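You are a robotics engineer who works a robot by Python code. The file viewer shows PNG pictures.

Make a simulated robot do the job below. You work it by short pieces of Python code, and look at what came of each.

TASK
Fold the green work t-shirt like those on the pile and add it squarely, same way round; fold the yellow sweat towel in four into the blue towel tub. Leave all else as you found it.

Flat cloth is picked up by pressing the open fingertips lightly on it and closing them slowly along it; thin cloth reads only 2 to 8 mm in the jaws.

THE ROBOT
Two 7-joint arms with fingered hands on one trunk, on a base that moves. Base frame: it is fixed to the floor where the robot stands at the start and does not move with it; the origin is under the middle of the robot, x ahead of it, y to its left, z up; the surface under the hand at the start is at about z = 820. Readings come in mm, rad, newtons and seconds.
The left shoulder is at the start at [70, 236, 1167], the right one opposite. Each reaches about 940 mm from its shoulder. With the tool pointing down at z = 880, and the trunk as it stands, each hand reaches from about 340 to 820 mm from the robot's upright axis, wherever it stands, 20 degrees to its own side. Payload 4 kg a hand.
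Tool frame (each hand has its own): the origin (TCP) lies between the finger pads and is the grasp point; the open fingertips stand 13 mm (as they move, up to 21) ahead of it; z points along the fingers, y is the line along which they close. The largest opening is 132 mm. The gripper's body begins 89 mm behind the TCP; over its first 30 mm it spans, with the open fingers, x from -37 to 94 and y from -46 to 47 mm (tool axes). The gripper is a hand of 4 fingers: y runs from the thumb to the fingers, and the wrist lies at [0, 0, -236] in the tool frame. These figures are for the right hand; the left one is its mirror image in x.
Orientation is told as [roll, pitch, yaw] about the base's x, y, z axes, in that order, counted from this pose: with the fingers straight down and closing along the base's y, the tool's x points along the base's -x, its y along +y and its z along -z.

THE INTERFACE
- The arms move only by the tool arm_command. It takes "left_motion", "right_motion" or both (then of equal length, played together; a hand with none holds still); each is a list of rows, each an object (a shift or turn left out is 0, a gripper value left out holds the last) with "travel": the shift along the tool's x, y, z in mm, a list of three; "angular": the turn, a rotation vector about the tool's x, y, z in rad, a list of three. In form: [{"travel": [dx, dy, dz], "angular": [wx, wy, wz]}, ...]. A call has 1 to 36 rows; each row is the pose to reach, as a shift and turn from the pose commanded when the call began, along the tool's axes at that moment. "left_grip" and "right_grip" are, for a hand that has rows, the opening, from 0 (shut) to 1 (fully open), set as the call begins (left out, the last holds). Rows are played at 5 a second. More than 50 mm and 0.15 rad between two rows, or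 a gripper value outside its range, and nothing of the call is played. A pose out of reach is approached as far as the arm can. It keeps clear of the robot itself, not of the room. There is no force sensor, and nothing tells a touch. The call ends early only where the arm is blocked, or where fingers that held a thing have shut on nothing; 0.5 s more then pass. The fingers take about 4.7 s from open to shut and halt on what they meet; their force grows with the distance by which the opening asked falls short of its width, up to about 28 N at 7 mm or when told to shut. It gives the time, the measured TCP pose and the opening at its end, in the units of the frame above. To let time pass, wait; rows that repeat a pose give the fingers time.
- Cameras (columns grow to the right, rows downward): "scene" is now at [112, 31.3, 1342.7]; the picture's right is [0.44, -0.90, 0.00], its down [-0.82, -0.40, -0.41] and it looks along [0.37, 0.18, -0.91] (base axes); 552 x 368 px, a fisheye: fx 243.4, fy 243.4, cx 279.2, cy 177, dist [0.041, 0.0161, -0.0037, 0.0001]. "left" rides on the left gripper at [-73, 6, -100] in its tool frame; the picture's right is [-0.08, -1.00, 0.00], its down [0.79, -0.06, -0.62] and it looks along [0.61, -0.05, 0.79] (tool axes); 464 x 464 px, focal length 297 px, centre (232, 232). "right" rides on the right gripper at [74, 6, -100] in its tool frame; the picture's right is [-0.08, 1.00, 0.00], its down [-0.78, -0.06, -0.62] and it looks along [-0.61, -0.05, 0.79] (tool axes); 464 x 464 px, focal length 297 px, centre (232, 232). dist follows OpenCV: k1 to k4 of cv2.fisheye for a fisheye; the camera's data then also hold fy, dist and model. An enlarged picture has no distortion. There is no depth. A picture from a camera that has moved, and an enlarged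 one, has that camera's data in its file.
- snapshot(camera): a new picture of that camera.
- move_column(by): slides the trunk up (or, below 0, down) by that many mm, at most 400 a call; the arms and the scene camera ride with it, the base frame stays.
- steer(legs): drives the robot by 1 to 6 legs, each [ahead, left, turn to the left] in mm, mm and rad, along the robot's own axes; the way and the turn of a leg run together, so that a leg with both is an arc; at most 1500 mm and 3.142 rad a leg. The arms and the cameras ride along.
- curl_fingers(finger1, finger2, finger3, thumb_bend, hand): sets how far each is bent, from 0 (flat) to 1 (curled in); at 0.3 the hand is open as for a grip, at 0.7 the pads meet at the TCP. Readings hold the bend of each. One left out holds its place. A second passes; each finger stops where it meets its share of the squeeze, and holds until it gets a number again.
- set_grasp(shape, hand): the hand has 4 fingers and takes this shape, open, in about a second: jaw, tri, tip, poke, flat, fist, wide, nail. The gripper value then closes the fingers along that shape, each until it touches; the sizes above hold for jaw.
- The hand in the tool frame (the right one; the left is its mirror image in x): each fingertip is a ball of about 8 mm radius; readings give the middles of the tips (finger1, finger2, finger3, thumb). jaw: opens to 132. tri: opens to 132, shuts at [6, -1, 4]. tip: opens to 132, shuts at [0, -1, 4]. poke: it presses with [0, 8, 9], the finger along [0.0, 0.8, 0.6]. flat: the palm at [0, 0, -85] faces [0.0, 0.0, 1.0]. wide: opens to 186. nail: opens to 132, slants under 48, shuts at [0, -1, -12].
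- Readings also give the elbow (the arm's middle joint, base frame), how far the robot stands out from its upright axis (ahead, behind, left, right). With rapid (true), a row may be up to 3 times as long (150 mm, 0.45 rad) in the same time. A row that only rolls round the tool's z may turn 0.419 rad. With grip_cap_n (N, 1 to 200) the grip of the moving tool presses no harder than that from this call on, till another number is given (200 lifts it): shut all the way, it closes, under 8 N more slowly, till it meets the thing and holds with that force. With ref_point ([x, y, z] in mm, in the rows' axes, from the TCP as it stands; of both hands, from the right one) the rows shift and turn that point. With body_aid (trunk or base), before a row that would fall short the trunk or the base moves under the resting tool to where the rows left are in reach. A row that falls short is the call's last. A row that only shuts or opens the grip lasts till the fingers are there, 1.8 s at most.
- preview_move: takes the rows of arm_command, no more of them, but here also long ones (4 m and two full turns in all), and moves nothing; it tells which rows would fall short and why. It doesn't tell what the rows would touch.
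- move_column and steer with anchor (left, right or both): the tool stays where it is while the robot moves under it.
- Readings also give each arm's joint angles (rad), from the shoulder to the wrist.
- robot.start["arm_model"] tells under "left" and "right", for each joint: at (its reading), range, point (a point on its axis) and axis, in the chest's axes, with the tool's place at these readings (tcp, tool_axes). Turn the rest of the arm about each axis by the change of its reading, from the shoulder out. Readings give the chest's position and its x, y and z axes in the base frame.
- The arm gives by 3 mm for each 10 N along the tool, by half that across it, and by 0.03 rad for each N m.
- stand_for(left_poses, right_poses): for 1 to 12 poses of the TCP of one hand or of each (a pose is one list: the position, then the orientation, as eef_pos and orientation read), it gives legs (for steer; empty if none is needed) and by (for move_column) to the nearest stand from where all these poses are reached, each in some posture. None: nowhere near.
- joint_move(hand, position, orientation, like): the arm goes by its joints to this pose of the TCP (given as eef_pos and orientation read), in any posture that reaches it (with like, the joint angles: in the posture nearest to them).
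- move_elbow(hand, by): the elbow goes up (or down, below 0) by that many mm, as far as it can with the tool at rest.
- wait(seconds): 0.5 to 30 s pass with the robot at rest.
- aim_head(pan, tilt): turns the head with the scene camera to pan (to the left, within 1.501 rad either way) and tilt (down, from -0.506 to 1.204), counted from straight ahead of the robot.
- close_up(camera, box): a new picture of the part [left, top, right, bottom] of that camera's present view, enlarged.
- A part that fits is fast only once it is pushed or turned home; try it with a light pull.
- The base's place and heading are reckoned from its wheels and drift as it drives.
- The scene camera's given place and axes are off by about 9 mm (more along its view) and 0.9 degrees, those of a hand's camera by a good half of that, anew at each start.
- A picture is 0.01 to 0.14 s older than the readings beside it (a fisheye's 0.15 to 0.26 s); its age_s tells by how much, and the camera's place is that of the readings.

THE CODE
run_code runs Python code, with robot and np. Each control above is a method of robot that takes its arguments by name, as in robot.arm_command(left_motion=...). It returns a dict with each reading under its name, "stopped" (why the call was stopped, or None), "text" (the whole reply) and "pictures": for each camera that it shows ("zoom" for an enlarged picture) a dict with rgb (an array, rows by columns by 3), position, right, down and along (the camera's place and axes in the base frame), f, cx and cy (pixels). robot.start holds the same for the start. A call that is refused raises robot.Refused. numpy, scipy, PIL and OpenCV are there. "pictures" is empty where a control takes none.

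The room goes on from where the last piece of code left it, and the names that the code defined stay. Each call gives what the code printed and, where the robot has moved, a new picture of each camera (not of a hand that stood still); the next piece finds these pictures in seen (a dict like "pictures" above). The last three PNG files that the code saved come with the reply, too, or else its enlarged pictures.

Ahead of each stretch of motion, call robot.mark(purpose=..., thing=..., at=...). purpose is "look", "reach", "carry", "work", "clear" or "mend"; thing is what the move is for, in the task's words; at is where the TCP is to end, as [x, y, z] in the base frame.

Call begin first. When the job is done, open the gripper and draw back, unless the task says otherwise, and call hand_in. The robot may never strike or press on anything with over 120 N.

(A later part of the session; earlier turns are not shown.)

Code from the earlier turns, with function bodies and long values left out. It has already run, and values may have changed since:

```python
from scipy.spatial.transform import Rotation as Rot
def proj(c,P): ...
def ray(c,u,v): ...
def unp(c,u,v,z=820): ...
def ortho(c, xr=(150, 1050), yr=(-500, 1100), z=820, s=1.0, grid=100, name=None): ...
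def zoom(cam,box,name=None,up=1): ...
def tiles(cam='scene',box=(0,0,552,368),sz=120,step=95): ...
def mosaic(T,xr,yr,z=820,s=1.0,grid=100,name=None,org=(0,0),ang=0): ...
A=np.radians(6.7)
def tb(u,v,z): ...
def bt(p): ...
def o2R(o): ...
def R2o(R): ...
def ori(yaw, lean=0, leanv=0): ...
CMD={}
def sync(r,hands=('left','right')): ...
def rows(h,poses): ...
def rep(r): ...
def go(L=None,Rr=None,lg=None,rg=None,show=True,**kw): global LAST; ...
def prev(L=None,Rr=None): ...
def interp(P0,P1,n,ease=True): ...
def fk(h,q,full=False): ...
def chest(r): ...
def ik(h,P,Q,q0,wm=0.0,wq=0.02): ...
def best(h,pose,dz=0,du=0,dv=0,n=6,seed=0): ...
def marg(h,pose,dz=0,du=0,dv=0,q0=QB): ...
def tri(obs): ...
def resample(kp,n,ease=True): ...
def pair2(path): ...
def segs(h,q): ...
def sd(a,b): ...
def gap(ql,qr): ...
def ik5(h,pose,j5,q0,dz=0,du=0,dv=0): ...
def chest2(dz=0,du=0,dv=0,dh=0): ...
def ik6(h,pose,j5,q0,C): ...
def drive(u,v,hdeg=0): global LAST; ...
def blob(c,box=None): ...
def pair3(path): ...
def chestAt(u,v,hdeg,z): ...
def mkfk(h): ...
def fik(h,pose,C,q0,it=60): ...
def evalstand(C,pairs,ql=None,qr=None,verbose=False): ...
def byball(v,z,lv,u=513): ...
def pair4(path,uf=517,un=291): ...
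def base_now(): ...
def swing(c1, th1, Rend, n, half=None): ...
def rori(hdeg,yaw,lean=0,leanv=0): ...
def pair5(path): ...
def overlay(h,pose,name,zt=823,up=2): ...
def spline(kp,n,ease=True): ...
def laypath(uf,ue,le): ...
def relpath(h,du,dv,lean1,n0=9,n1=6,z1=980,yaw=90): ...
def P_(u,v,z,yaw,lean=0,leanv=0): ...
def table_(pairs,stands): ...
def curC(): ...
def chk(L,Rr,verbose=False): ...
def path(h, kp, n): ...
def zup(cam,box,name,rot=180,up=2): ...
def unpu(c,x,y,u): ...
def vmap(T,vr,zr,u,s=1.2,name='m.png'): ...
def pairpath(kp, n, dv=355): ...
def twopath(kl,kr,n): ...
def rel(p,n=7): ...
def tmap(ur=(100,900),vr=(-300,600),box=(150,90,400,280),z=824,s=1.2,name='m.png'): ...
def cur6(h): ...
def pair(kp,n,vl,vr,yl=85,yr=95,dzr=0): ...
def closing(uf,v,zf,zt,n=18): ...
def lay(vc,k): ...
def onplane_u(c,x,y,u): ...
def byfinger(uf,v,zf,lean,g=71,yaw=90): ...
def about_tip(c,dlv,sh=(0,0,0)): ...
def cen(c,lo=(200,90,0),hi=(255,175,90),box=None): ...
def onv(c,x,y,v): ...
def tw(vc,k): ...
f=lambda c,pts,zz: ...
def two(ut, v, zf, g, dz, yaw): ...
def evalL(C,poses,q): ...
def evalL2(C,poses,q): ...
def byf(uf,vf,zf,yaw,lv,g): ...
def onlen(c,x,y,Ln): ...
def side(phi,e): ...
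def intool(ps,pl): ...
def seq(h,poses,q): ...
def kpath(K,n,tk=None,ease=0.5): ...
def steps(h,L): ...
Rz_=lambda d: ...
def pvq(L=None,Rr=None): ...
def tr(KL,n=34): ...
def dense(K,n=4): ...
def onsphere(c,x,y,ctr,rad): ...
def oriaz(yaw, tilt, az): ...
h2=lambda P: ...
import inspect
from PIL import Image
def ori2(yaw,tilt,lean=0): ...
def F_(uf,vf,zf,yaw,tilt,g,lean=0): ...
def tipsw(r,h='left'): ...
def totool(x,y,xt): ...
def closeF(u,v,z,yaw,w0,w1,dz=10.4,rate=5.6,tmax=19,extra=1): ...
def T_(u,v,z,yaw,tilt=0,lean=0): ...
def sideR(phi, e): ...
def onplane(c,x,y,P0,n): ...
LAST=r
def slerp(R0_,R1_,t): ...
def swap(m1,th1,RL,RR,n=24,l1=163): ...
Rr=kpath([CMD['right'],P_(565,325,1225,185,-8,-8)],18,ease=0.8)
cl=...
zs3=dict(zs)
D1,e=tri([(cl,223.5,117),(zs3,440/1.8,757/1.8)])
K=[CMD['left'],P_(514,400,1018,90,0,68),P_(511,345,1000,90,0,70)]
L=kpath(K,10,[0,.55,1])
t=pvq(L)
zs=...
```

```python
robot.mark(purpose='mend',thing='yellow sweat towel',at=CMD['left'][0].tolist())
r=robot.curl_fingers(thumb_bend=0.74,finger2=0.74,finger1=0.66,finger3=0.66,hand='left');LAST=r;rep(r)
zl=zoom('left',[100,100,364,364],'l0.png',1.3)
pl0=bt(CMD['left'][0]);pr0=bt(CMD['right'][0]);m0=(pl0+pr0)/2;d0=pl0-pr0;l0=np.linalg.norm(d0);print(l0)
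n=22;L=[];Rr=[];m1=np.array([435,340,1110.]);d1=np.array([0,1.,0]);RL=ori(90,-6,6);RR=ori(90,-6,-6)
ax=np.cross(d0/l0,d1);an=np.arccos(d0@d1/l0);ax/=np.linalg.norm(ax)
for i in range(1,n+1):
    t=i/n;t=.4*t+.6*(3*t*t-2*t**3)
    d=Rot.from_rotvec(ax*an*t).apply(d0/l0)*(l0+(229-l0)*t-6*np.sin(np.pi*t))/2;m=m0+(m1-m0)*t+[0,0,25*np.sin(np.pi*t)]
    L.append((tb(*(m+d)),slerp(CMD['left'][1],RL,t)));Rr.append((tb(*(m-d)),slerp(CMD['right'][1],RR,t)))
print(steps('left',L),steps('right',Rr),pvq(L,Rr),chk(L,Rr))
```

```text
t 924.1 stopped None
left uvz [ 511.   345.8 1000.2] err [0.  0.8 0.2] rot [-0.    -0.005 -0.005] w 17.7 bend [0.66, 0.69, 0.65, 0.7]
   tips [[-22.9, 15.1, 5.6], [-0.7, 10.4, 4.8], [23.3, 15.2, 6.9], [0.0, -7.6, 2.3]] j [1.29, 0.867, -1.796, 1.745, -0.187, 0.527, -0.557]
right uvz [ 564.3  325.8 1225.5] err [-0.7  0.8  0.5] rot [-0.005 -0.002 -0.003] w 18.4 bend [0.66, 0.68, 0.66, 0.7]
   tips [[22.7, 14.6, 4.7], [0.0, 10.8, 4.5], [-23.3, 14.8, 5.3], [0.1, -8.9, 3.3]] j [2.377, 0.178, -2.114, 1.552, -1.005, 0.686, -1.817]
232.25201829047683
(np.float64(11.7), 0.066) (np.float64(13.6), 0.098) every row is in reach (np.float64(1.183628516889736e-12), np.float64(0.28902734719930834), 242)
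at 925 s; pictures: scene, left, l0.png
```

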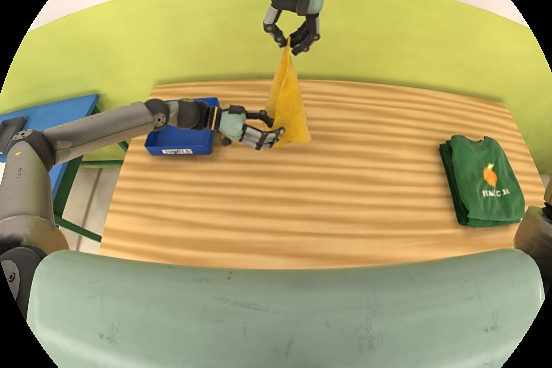

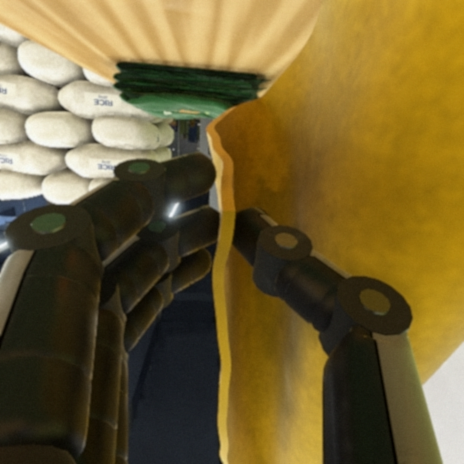

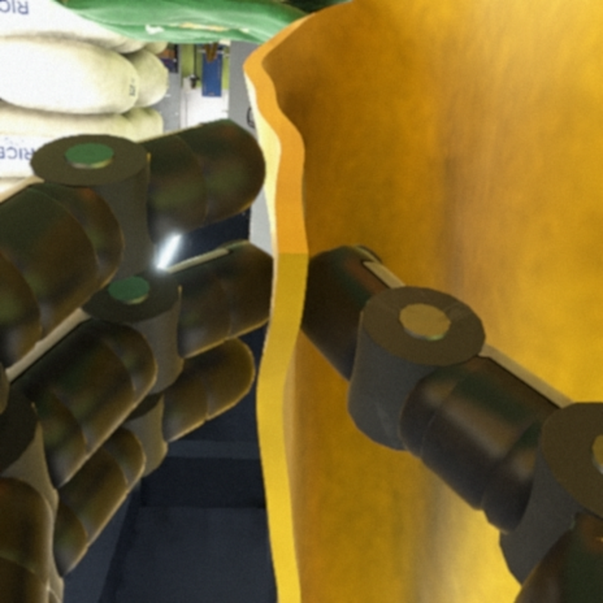

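```python
robot.mark(purpose='mend',thing='yellow sweat towel',at=L[-1][0].tolist())
r=go(L,Rr)
zs=zoom('scene',[190,70,370,250],'s0.png',1.8)
```

```text
t 930.2 stopped None
left uvz [ 435.   455.9 1109.4] err [-0.   1.4 -0.6] rot [-0.004 -0.003 -0.004] w 17.9 bend [0.66, 0.69, 0.65, 0.7]
   tips [[-22.9, 15.1, 5.6], [-0.6, 10.4, 3.8], [23.3, 15.2, 6.9], [-0.3, -7.9, 3.7]] j [2.119, 0.665, -1.859, 2.222, -1.244, 0.264, 0.014]
right uvz [ 435.3  226.2 1110.1] err [0.3 0.7 0.1] rot [-0.004 -0.005  0.003] w 18.4 bend [0.66, 0.68, 0.66, 0.7]
   tips [[22.7, 14.6, 4.7], [0.0, 10.8, 4.5], [-23.3, 14.8, 5.3], [0.1, -8.9, 3.3]] j [2.194, 0.6, -1.953, 2.194, -1.154, 0.293, -0.005]
at 930 s; pictures: scene, right, left, s0.png
```

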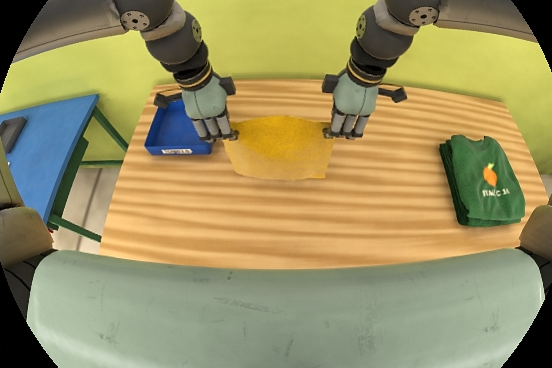

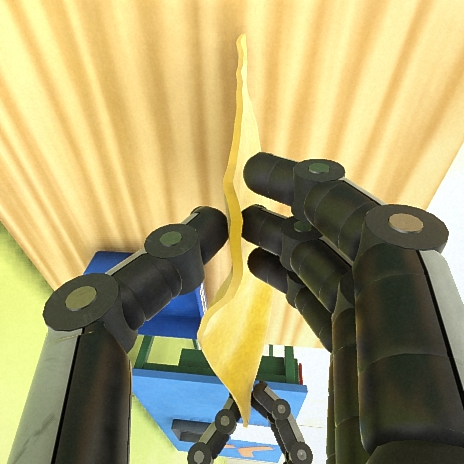

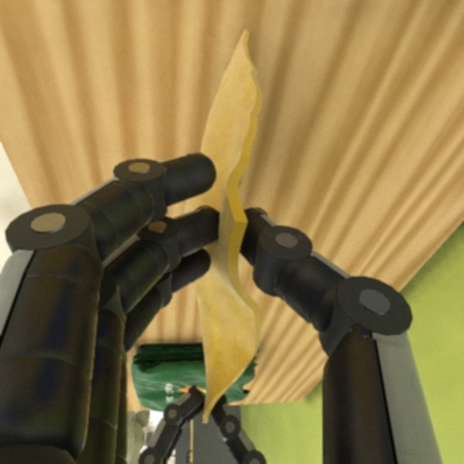

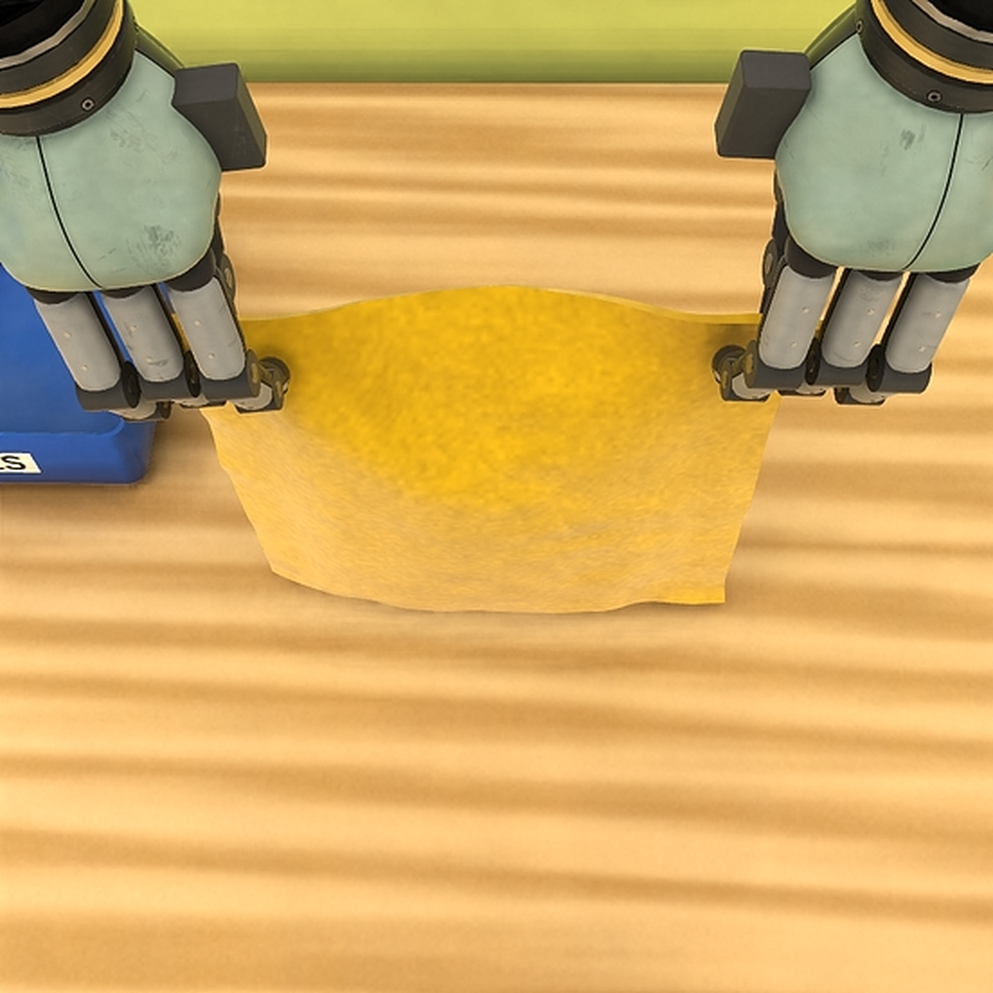

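```python
ql=np.array(LAST['left_joint angles']);qr=np.array(LAST['right_joint angles']);C=curC()
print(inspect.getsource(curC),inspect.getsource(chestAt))
for u0 in (420,460,500):
  for vv in (244,300):
    for yl,yr,sg in ((0,0,1),(180,180,-1)):
        uf,un=u0+118,u0+18
        a=P_(uf if sg>0 else un,vv,840,yl,12*sg,8);b=P_(un if sg>0 else uf,vv,840,yr,-12*sg,-8)
        L=interp(P_(480,450,900,90),a,8);Rr=interp(P_(480,220,900,90),b,8)
        print(u0,vv,yl,np.round(evalstand(C,list(zip(L,Rr)),ql,qr),2))
```

```text
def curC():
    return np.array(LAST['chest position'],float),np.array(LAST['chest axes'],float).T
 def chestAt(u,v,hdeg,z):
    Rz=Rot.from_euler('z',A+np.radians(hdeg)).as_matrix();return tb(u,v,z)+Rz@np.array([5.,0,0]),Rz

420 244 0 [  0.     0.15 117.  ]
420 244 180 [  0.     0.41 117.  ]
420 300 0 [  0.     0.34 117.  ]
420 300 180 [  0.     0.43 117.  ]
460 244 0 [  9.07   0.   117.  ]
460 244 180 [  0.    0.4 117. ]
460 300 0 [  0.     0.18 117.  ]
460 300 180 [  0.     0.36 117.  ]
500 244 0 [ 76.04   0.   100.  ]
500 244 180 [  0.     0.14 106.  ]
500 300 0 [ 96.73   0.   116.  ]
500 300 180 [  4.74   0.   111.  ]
at 930 s; pictures: none, as the robot has not moved
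```

```python
for sep,lv in ((104,14),(104,7),(104,0),(80,0),(50,0)):
    a=P_(460,340+sep/2,850,90,0,lv);b=P_(460,340-sep/2,850,90,0,-lv)
    print('Y',sep,lv,pvq(interp(CMD['left'],a,10),interp(CMD['right'],b,10)))
for sep,lv in ((104,14),(104,7),(60,0)):
    a=P_(460,244,850,180,-lv,5);b=P_(460+sep,244,850,180,lv,-5)
    print('X',sep,lv,pvq(interp(CMD['left'],a,14),interp(CMD['right'],b,14)))
```

```text
Y 104 14 every row is in reach
Y 104 7 every row is in reach
Y 104 0 every row is in reach
Y 80 0 every row is in reach
Y 50 0 left hand would fall short: (row 9: the arm would meet the other arm; short by 17.0 mm and 0.017 rad; another posture of the arm reaches the last pose; with body_aid the robot looks for a pl | right hand would fall short: (row 9: the arm would meet the other arm; short by 12.0 mm and 0.0 rad; another posture of the arm reaches the last pose; with body_aid the robot looks for a pla
X 104 14 every row is in reach
X 104 7 every row is in reach
X 60 0 every row is in reach
at 933 s; pictures: scene
```

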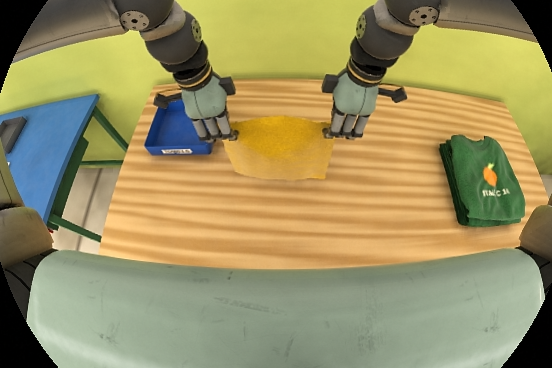

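```python
def pairK(kp,half=117.5,lv=6):
    KL=[CMD['left']]+[P_(u,v+half,z,90,le,lv) for u,v,z,le in kp]
    KR=[CMD['right']]+[P_(u,v-half,z,90,le,-lv) for u,v,z,le in kp]
    return KL,KR
KL,KR=pairK([(462,352,1078,-4),(535,360,1008,0),(603,360,945,0)])
L=kpath(KL,15,[0,.2,.6,1]);Rr=kpath(KR,15,[0,.2,.6,1])
t=pvq(L,Rr);print(steps('left',L),steps('right',Rr),t)
if 'every row' in t:
    robot.mark(purpose='work',thing='yellow sweat towel',at=L[-1][0].tolist())
    r=go(L,Rr)
    zs=zoom('scene',[200,70,350,220],'s0.png',1.8)
    zs2=dict(zs);zs2['position']=np.array(zs['position'])+tb(7,7,0)
    mosaic([zs2],(380,680),(180,540),z=824,s=2.7,grid=20,ang=A,name='m0.png')
```

```text
(np.float64(21.7), 0.016) (np.float64(21.7), 0.016) every row is in reach
t 938.4 stopped None
left uvz [602.9 478.6 944.6] err [-0.1  1.1 -0.4] rot [-0.005  0.    -0.001] w 17.9 bend [0.66, 0.69, 0.65, 0.7]
   tips [[-22.9, 15.1, 5.6], [-0.6, 10.4, 3.8], [23.3, 15.2, 6.9], [-0.3, -7.9, 3.7]] j [1.754, 0.417, -2.093, 1.398, -1.056, 0.293, -0.538]
right uvz [602.9 242.8 945.7] err [-0.1  0.3  0.7] rot [0.    0.    0.001] w 18.4 bend [0.66, 0.68, 0.66, 0.7]
   tips [[22.7, 14.6, 4.7], [0.0, 10.8, 4.5], [-23.3, 14.8, 5.3], [0.1, -8.9, 3.3]] j [1.787, 0.25, -2.175, 1.333, -0.977, 0.372, -0.457]
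at 938 s; pictures: scene, right, left, s0.png, m0.png
```

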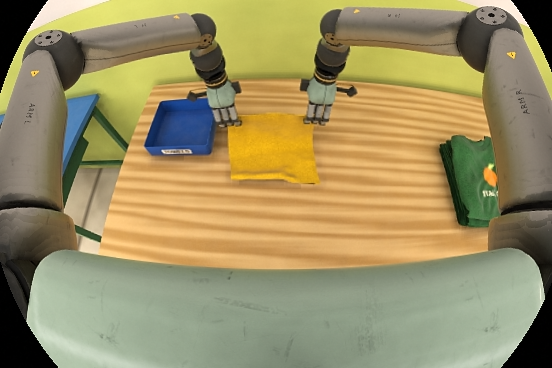

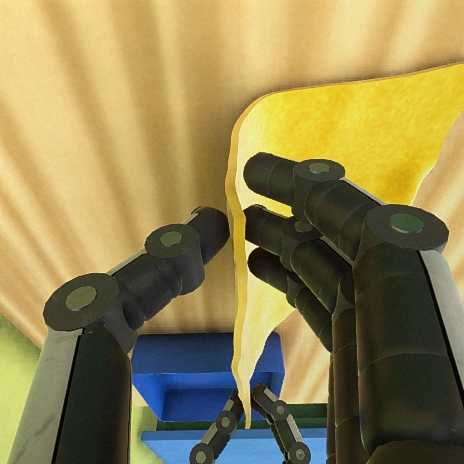

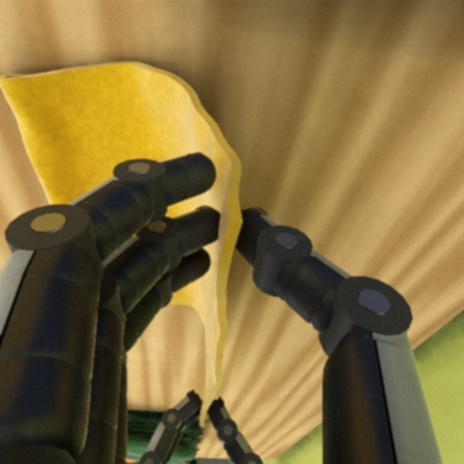

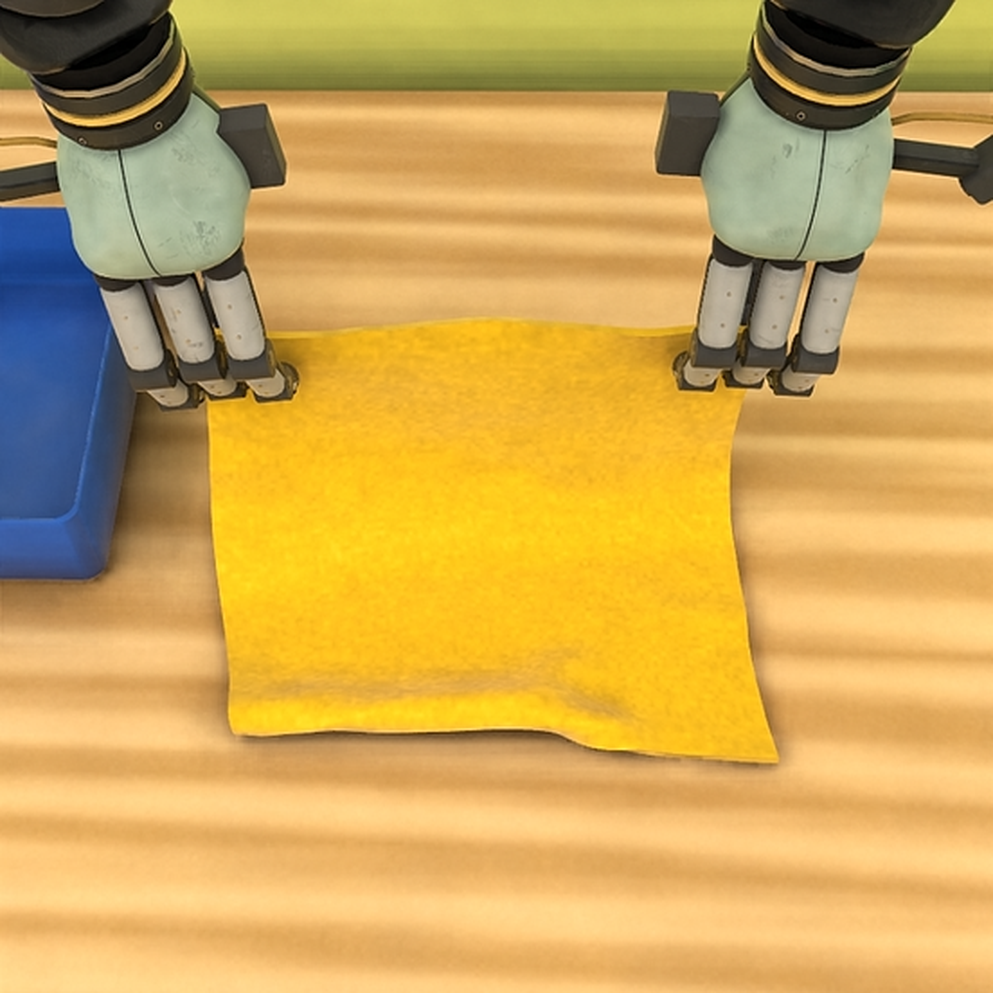

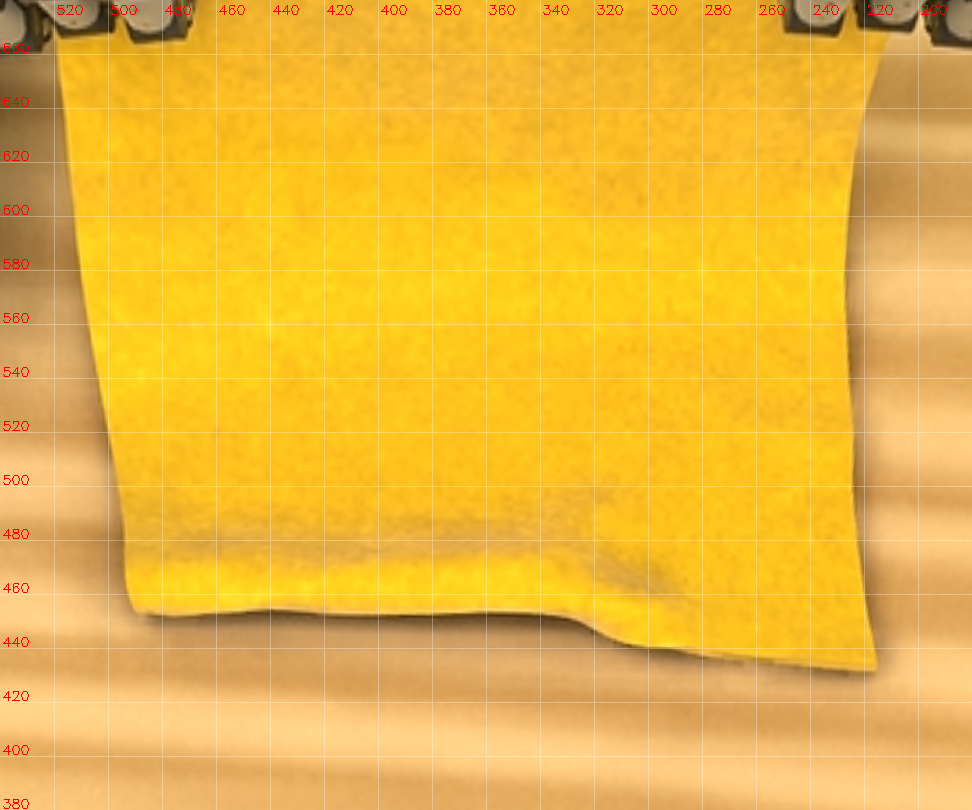

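```python
KL,KR=pairK([(648,360,948,-4)])
L=kpath(KL,5);Rr=kpath(KR,5)
t=pvq(L,Rr);print(steps('left',L),steps('right',Rr),t)
if 'every row' in t:
    robot.mark(purpose='work',thing='yellow sweat towel',at=L[-1][0].tolist())
    r=go(L,Rr)
    zs=zoom('scene',[200,70,350,220],'s0.png',1.8)
    zs2=dict(zs);zs2['position']=np.array(zs['position'])+tb(7,7,0)
    mosaic([zs2],(400,700),(180,540),z=824,s=2.7,grid=20,ang=A,name='m0.png')
```

```text
(np.float64(11.2), 0.017) (np.float64(11.2), 0.017) every row is in reach
t 942.1 stopped None
left uvz [648.  478.4 947.9] err [ 0.   0.9 -0.1] rot [-0.002  0.    -0.001] w 17.9 bend [0.66, 0.69, 0.65, 0.7]
   tips [[-22.9, 15.1, 5.6], [-0.6, 10.4, 3.8], [23.3, 15.2, 6.9], [-0.3, -7.9, 3.7]] j [1.74, 0.36, -2.107, 1.255, -1.026, 0.297, -0.6]
right uvz [648.  243.8 948.3] err [-0.   1.3  0.3] rot [-0.003 -0.001  0.003] w 18.4 bend [0.66, 0.68, 0.66, 0.7]
   tips [[22.7, 14.6, 4.7], [0.0, 10.8, 4.5], [-23.3, 14.8, 5.3], [0.1, -8.9, 3.3]] j [1.77, 0.192, -2.197, 1.185, -0.948, 0.38, -0.518]
at 942 s; pictures: scene, right, left, s0.png, m0.png
```

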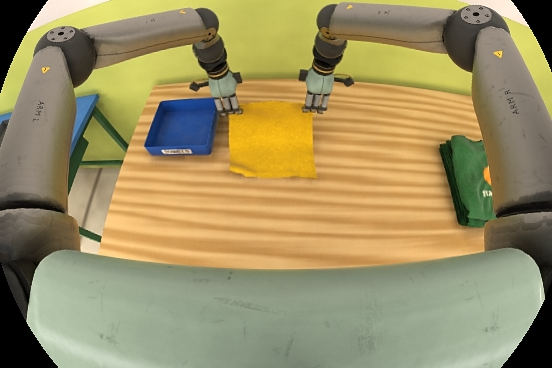

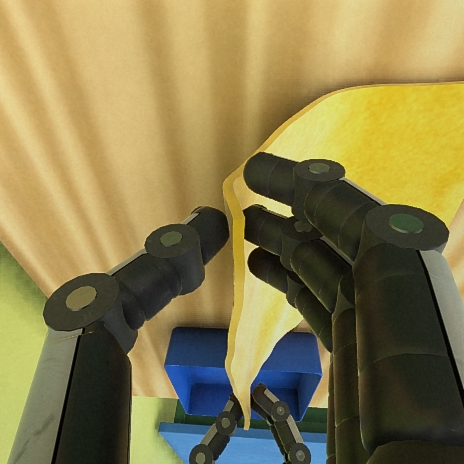

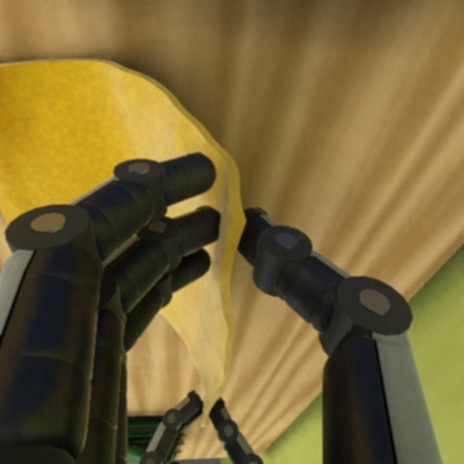

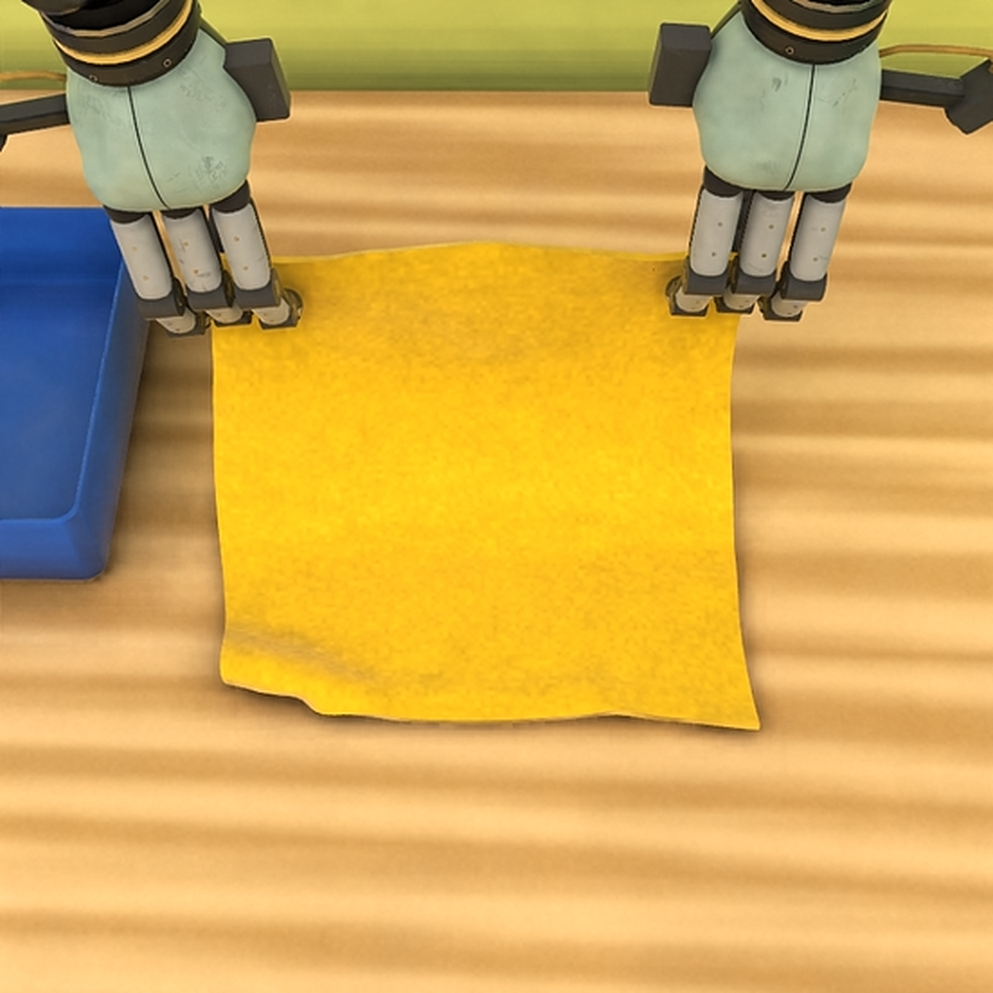

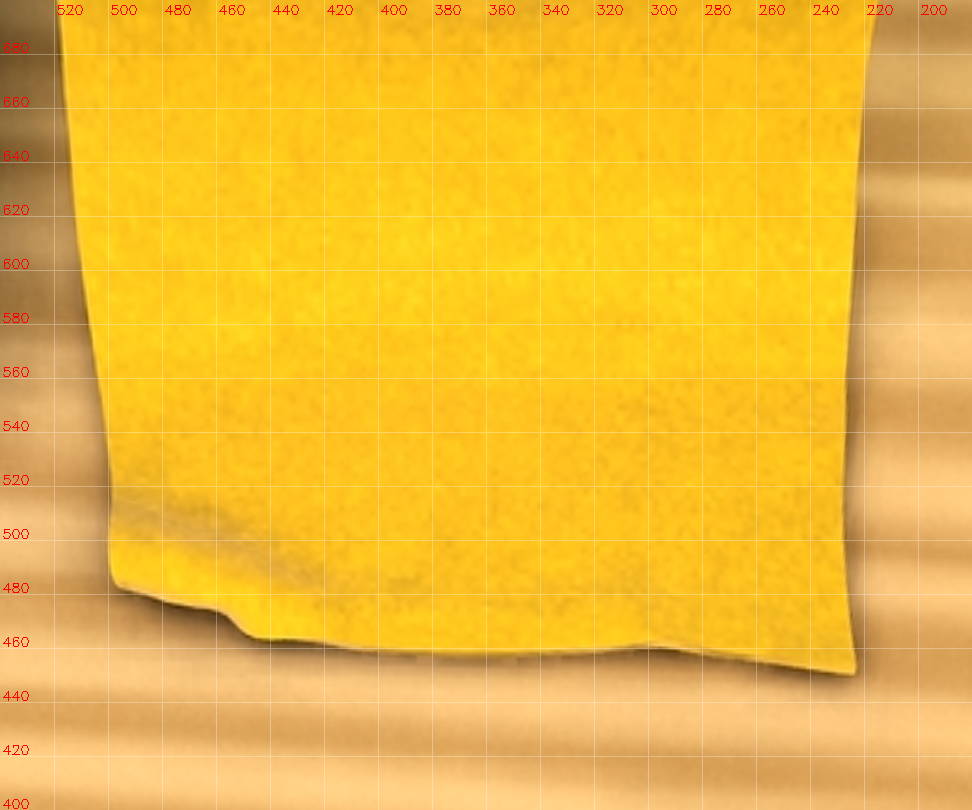

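```python
KL,KR=pairK([(676,350,948,-6)])
L=kpath(KL,4);Rr=kpath(KR,4)
t=pvq(L,Rr);print(steps('left',L),steps('right',Rr),t)
if 'every row' in t:
    robot.mark(purpose='work',thing='yellow sweat towel',at=L[-1][0].tolist())
    r=go(L,Rr,show=False)
    zs=zoom('scene',[200,70,350,220],'s0.png',1.8)
    zs2=dict(zs);zs2['position']=np.array(zs['position'])+tb(7,7,0)
    mosaic([zs2],(420,720),(180,540),z=824,s=2.7,grid=20,ang=A,name='m0.png')
```

```text
(np.float64(8.8), 0.01) (np.float64(8.8), 0.01) every row is in reach
at 946 s; pictures: scene, right, left, s0.png, m0.png
```

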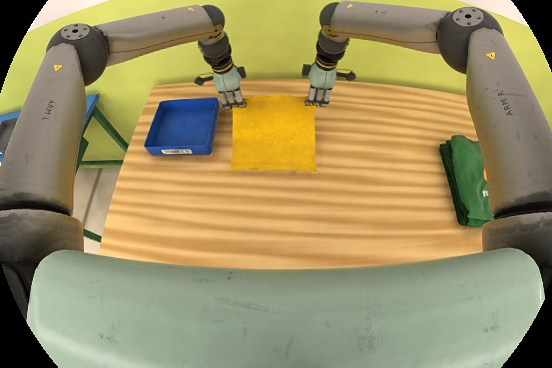

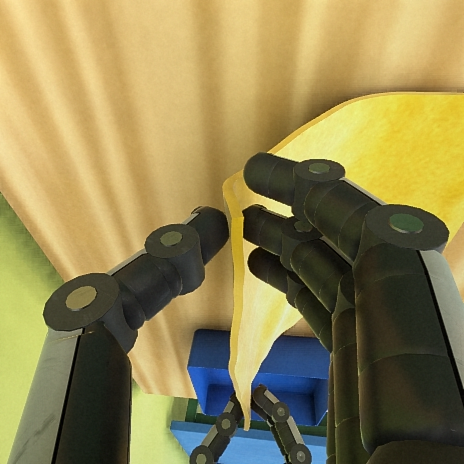

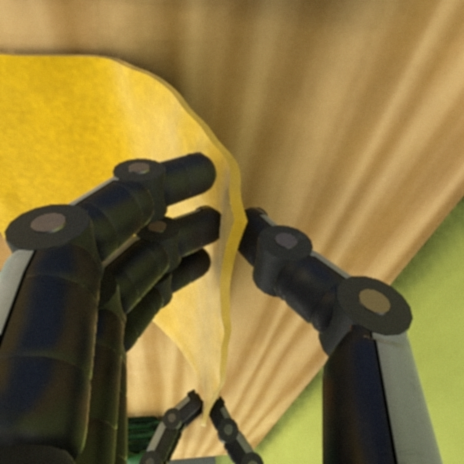

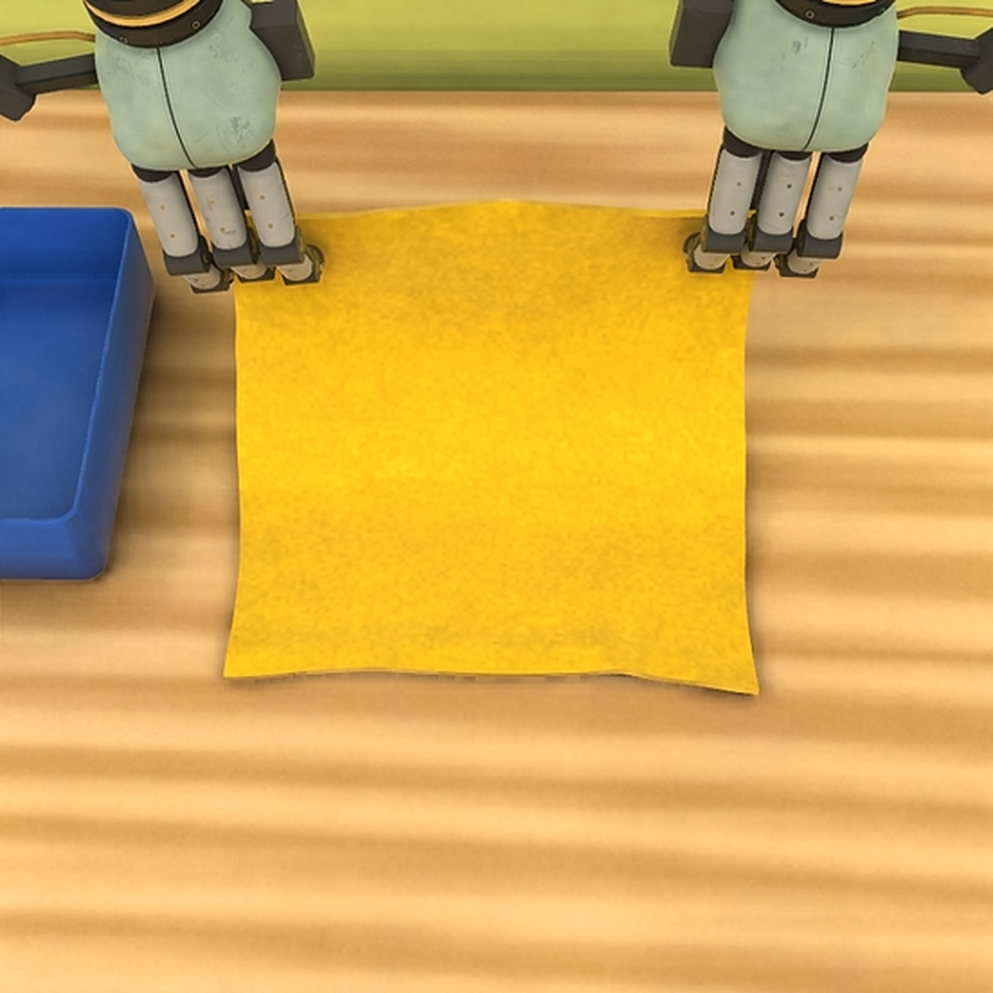

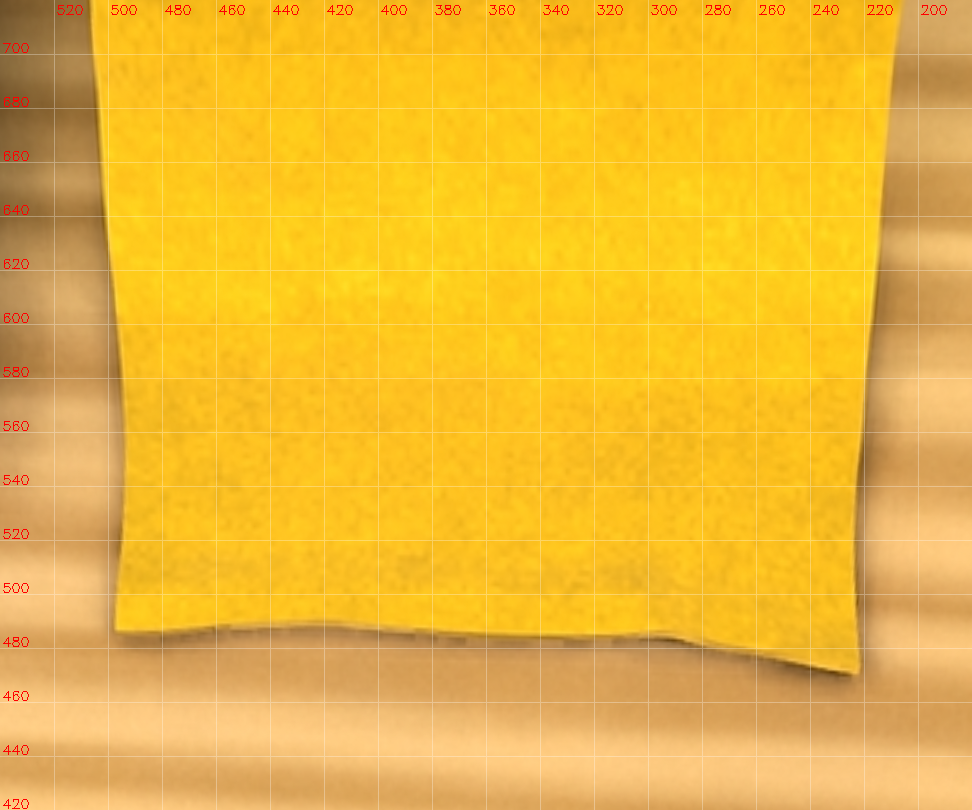

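```python
kp=[(635,353,940,-8),(585,357,926,-16),(545,359,896,-24),(521,360,866,-30)]
KL=[CMD['left']]+[P_(u+2,v+117.5,z,90,le,6) for u,v,z,le in kp]
KR=[CMD['right']]+[P_(u-3,v-117.5,z,90,le,-6) for u,v,z,le in kp]
tk=[0,.24,.52,.79,1]
L=kpath(KL,15,tk);Rr=kpath(KR,15,tk)
t=pvq(L,Rr);print(steps('left',L),steps('right',Rr),t)
if 'every row' in t:
    robot.mark(purpose='work',thing='yellow sweat towel',at=L[-1][0].tolist())
    r=go(L,Rr)
    zs=zoom('scene',[200,70,350,220],'s0.png',1.8)
    zs2=dict(zs);zs2['position']=np.array(zs['position'])+tb(7,7,0)
    mosaic([zs2],(420,720),(180,540),z=828,s=2.7,grid=20,ang=A,name='m0.png')
```

```text
(np.float64(15.6), 0.047) (np.float64(15.4), 0.047) every row is in reach
t 951.5 stopped None
left uvz [522.6 478.6 865.7] err [-0.4  1.1 -0.3] rot [-0.005 -0.003  0.002] w 17.9 bend [0.66, 0.7, 0.65, 0.7]
   tips [[-22.9, 15.1, 5.6], [0.1, 9.0, 4.1], [23.3, 15.2, 6.9], [-0.3, -7.9, 3.7]] j [1.566, 0.656, -2.182, 2.019, -0.691, -0.723, -0.436]
right uvz [517.3 243.  866.8] err [-0.7  0.5  0.8] rot [-0.003 -0.003 -0.001] w 18.5 bend [0.66, 0.69, 0.66, 0.7]
   tips [[22.7, 14.6, 4.7], [0.1, 10.6, 4.4], [-23.3, 14.8, 5.3], [0.1, -8.9, 3.3]] j [1.599, 0.464, -2.204, 1.974, -0.745, -0.703, -0.29]
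at 952 s; pictures: scene, right, left, s0.png, m0.png
```

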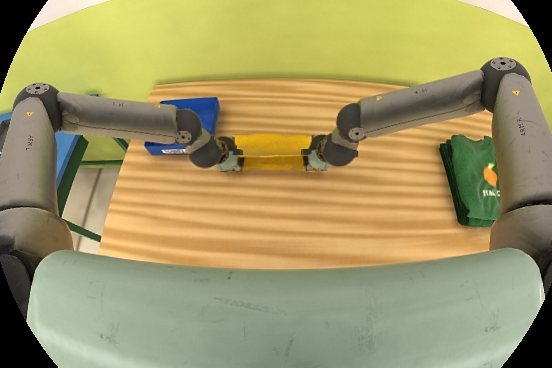

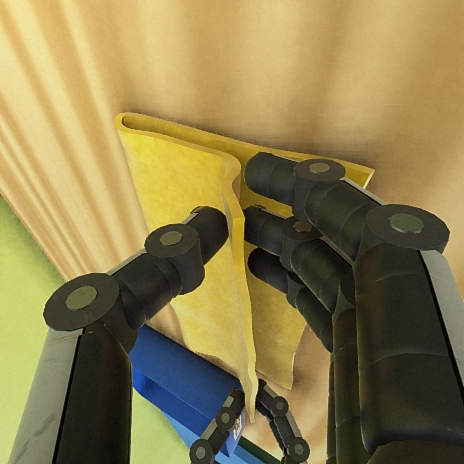

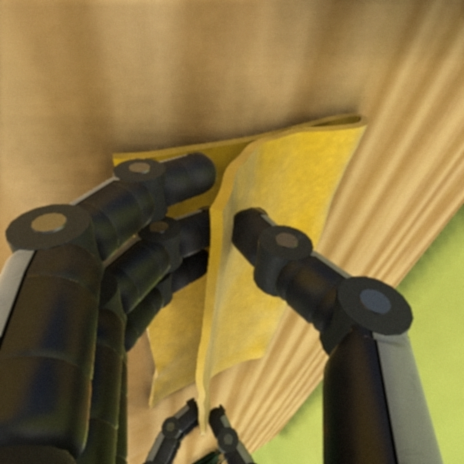

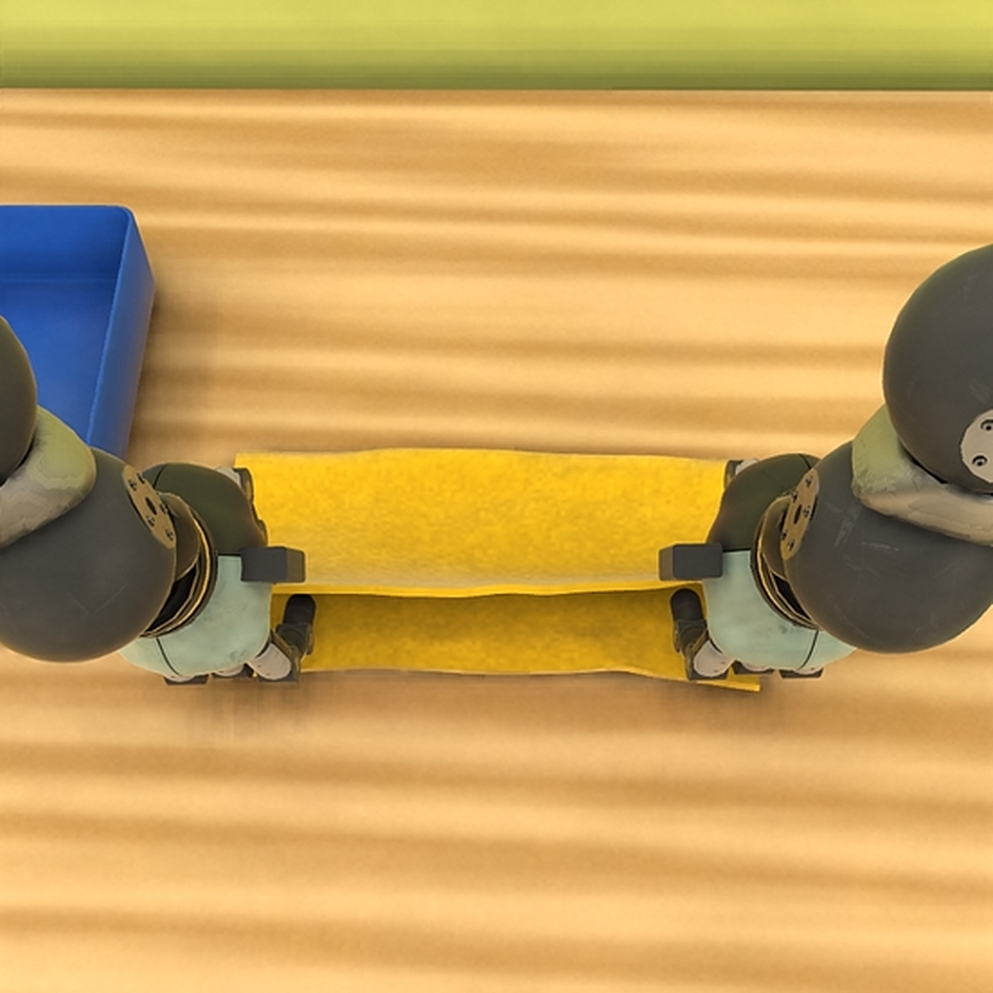

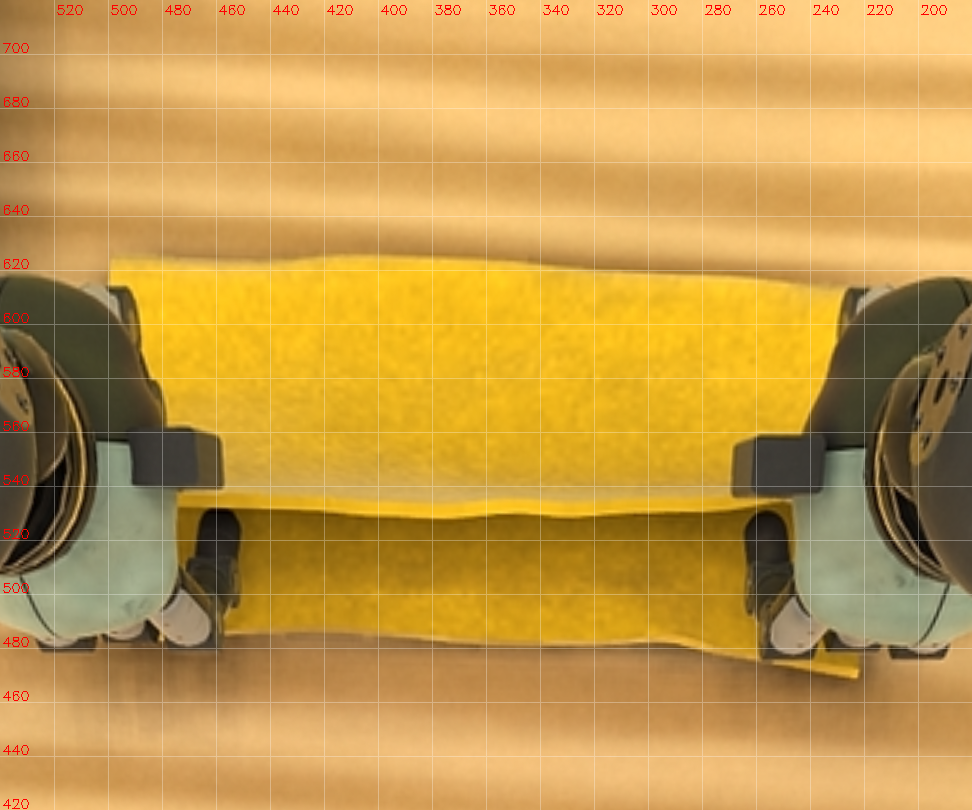

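```python
cl=seen['left'];cr=seen['right']
print('left hem',f(cl,[(113,156)],824),'crease',f(cl,[(367,122)],827))
print('right hem',f(cr,[(374,170)],824),'crease',f(cr,[(114,121)],828))
zl=zoom('left',[90,80,390,380],'l0.png',1.8);zr=zoom('right',[90,80,390,380],'r0.png',1.8)
```

```text
left hem [[488.0, 494.0]] crease [[643.0, 487.0]]
right hem [[472.0, 231.0]] crease [[622.0, 231.0]]
at 955 s; pictures: l0.png, r0.png
```

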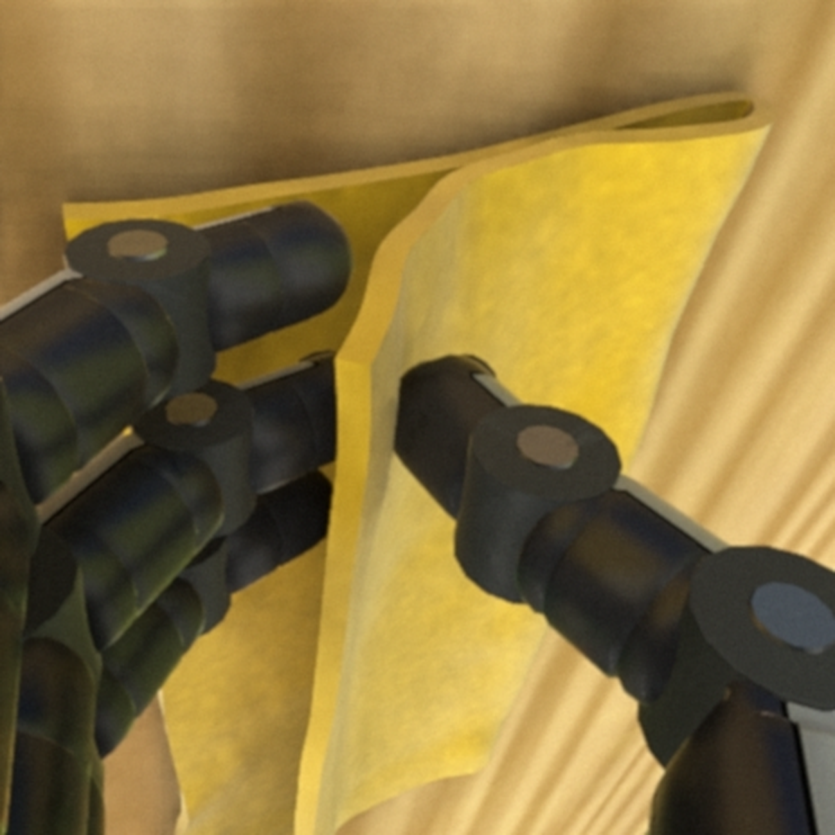

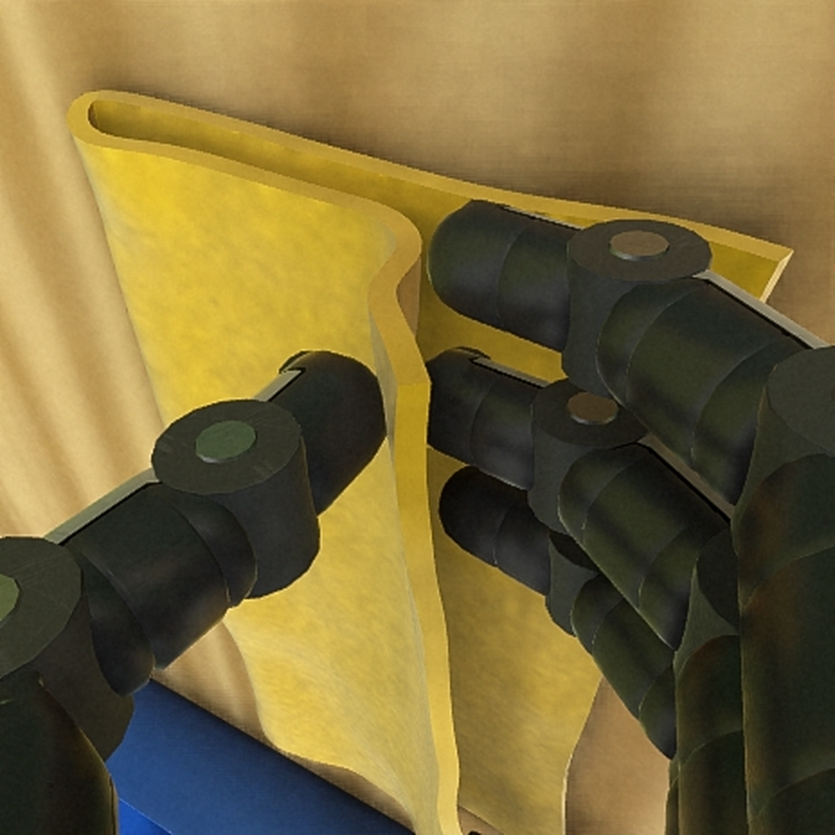

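```python
L=interp(CMD['left'],P_(507,477,846,90,-32,6),4);Rr=interp(CMD['right'],P_(497,243,846,90,-32,-6),4)
robot.mark(purpose='work',thing='yellow sweat towel',at=L[-1][0].tolist())
r=go(L,Rr,show=False)
KL=[CMD['left'],P_(497,477,852,90,-30,6),P_(492,477,885,88,-20,6),P_(545,478,925,50,-4,8),P_(603,452,915,0,11,6)]
KR=[CMD['right'],P_(487,243,852,90,-30,-6),P_(480,247,885,88,-20,-6),P_(475,340,925,50,-14,-8),P_(500,452,915,0,-13,-6)]
tk=[0,.2,.37,.67,1]
L=kpath(KL,26,tk,ease=0.15);Rr=kpath(KR,26,tk,ease=0.15)
t=pvq(L,Rr);print(steps('left',L),steps('right',Rr),t,chk(L,Rr))
```

```text
(np.float64(11.2), 0.113) (np.float64(17.3), 0.113) every row is in reach (np.float64(6.749471435086254e-13), np.float64(0.3080034500405584), 128)
at 956 s; pictures: scene, right, left
```

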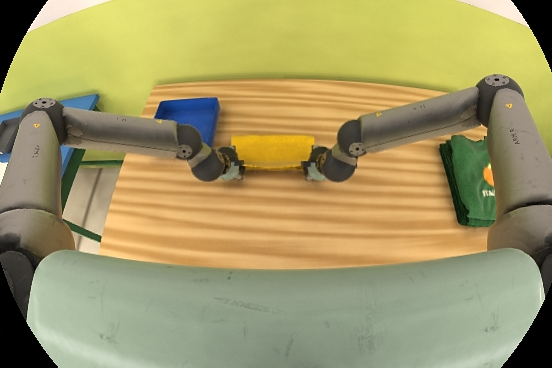

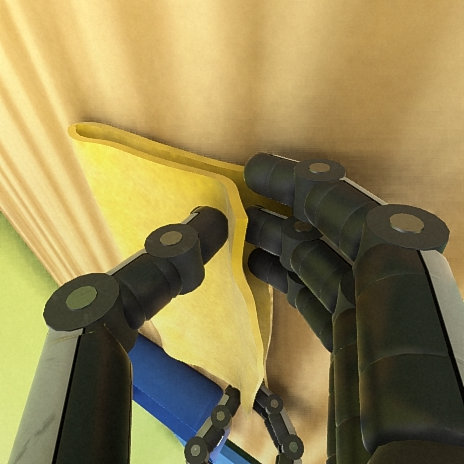

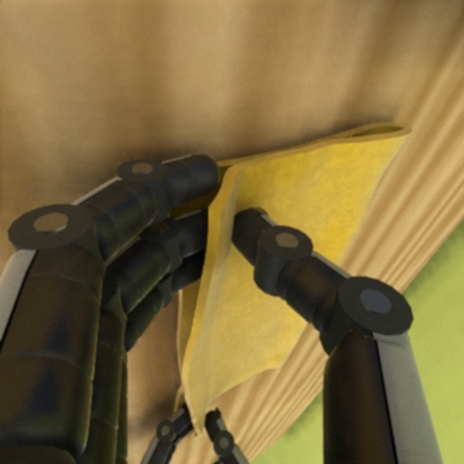

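```python
robot.mark(purpose='reach',thing='yellow sweat towel',at=L[-1][0].tolist())
r=go(L,Rr,lg=0.41,rg=0.41)
zs=zoom('scene',[200,70,350,220],'s0.png',1.8)
zs2=dict(zs);zs2['position']=np.array(zs['position'])+tb(7,7,0)
mosaic([zs2],(420,720),(180,540),z=828,s=2.7,grid=20,ang=A,name='m0.png');
```

```text
t 961.6 stopped None
left uvz [602.7 453.  914.4] err [-0.3  1.  -0.6] rot [-0.003 -0.002 -0.003] w 54.2 bend [0.53, 0.53, 0.54, 0.54]
   tips [[-23.6, 35.2, 5.3], [0.4, 35.9, 5.5], [23.3, 34.9, 5.0], [0.6, -36.9, 3.7]] j [1.688, 0.185, -2.231, 1.058, -1.07, 0.614, -2.182]
right uvz [499.2 453.4 915.4] err [-0.8  1.4  0.4] rot [-0.006 -0.     0.001] w 54.1 bend [0.54, 0.53, 0.54, 0.54]
   tips [[22.7, 34.9, 4.8], [0.0, 34.9, 5.3], [-23.4, 34.7, 5.0], [0.0, -37.2, 4.1]] j [1.499, -0.051, -1.78, 1.477, -1.241, -0.274, 1.475]
at 962 s; pictures: scene, right, left, s0.png, m0.png
```

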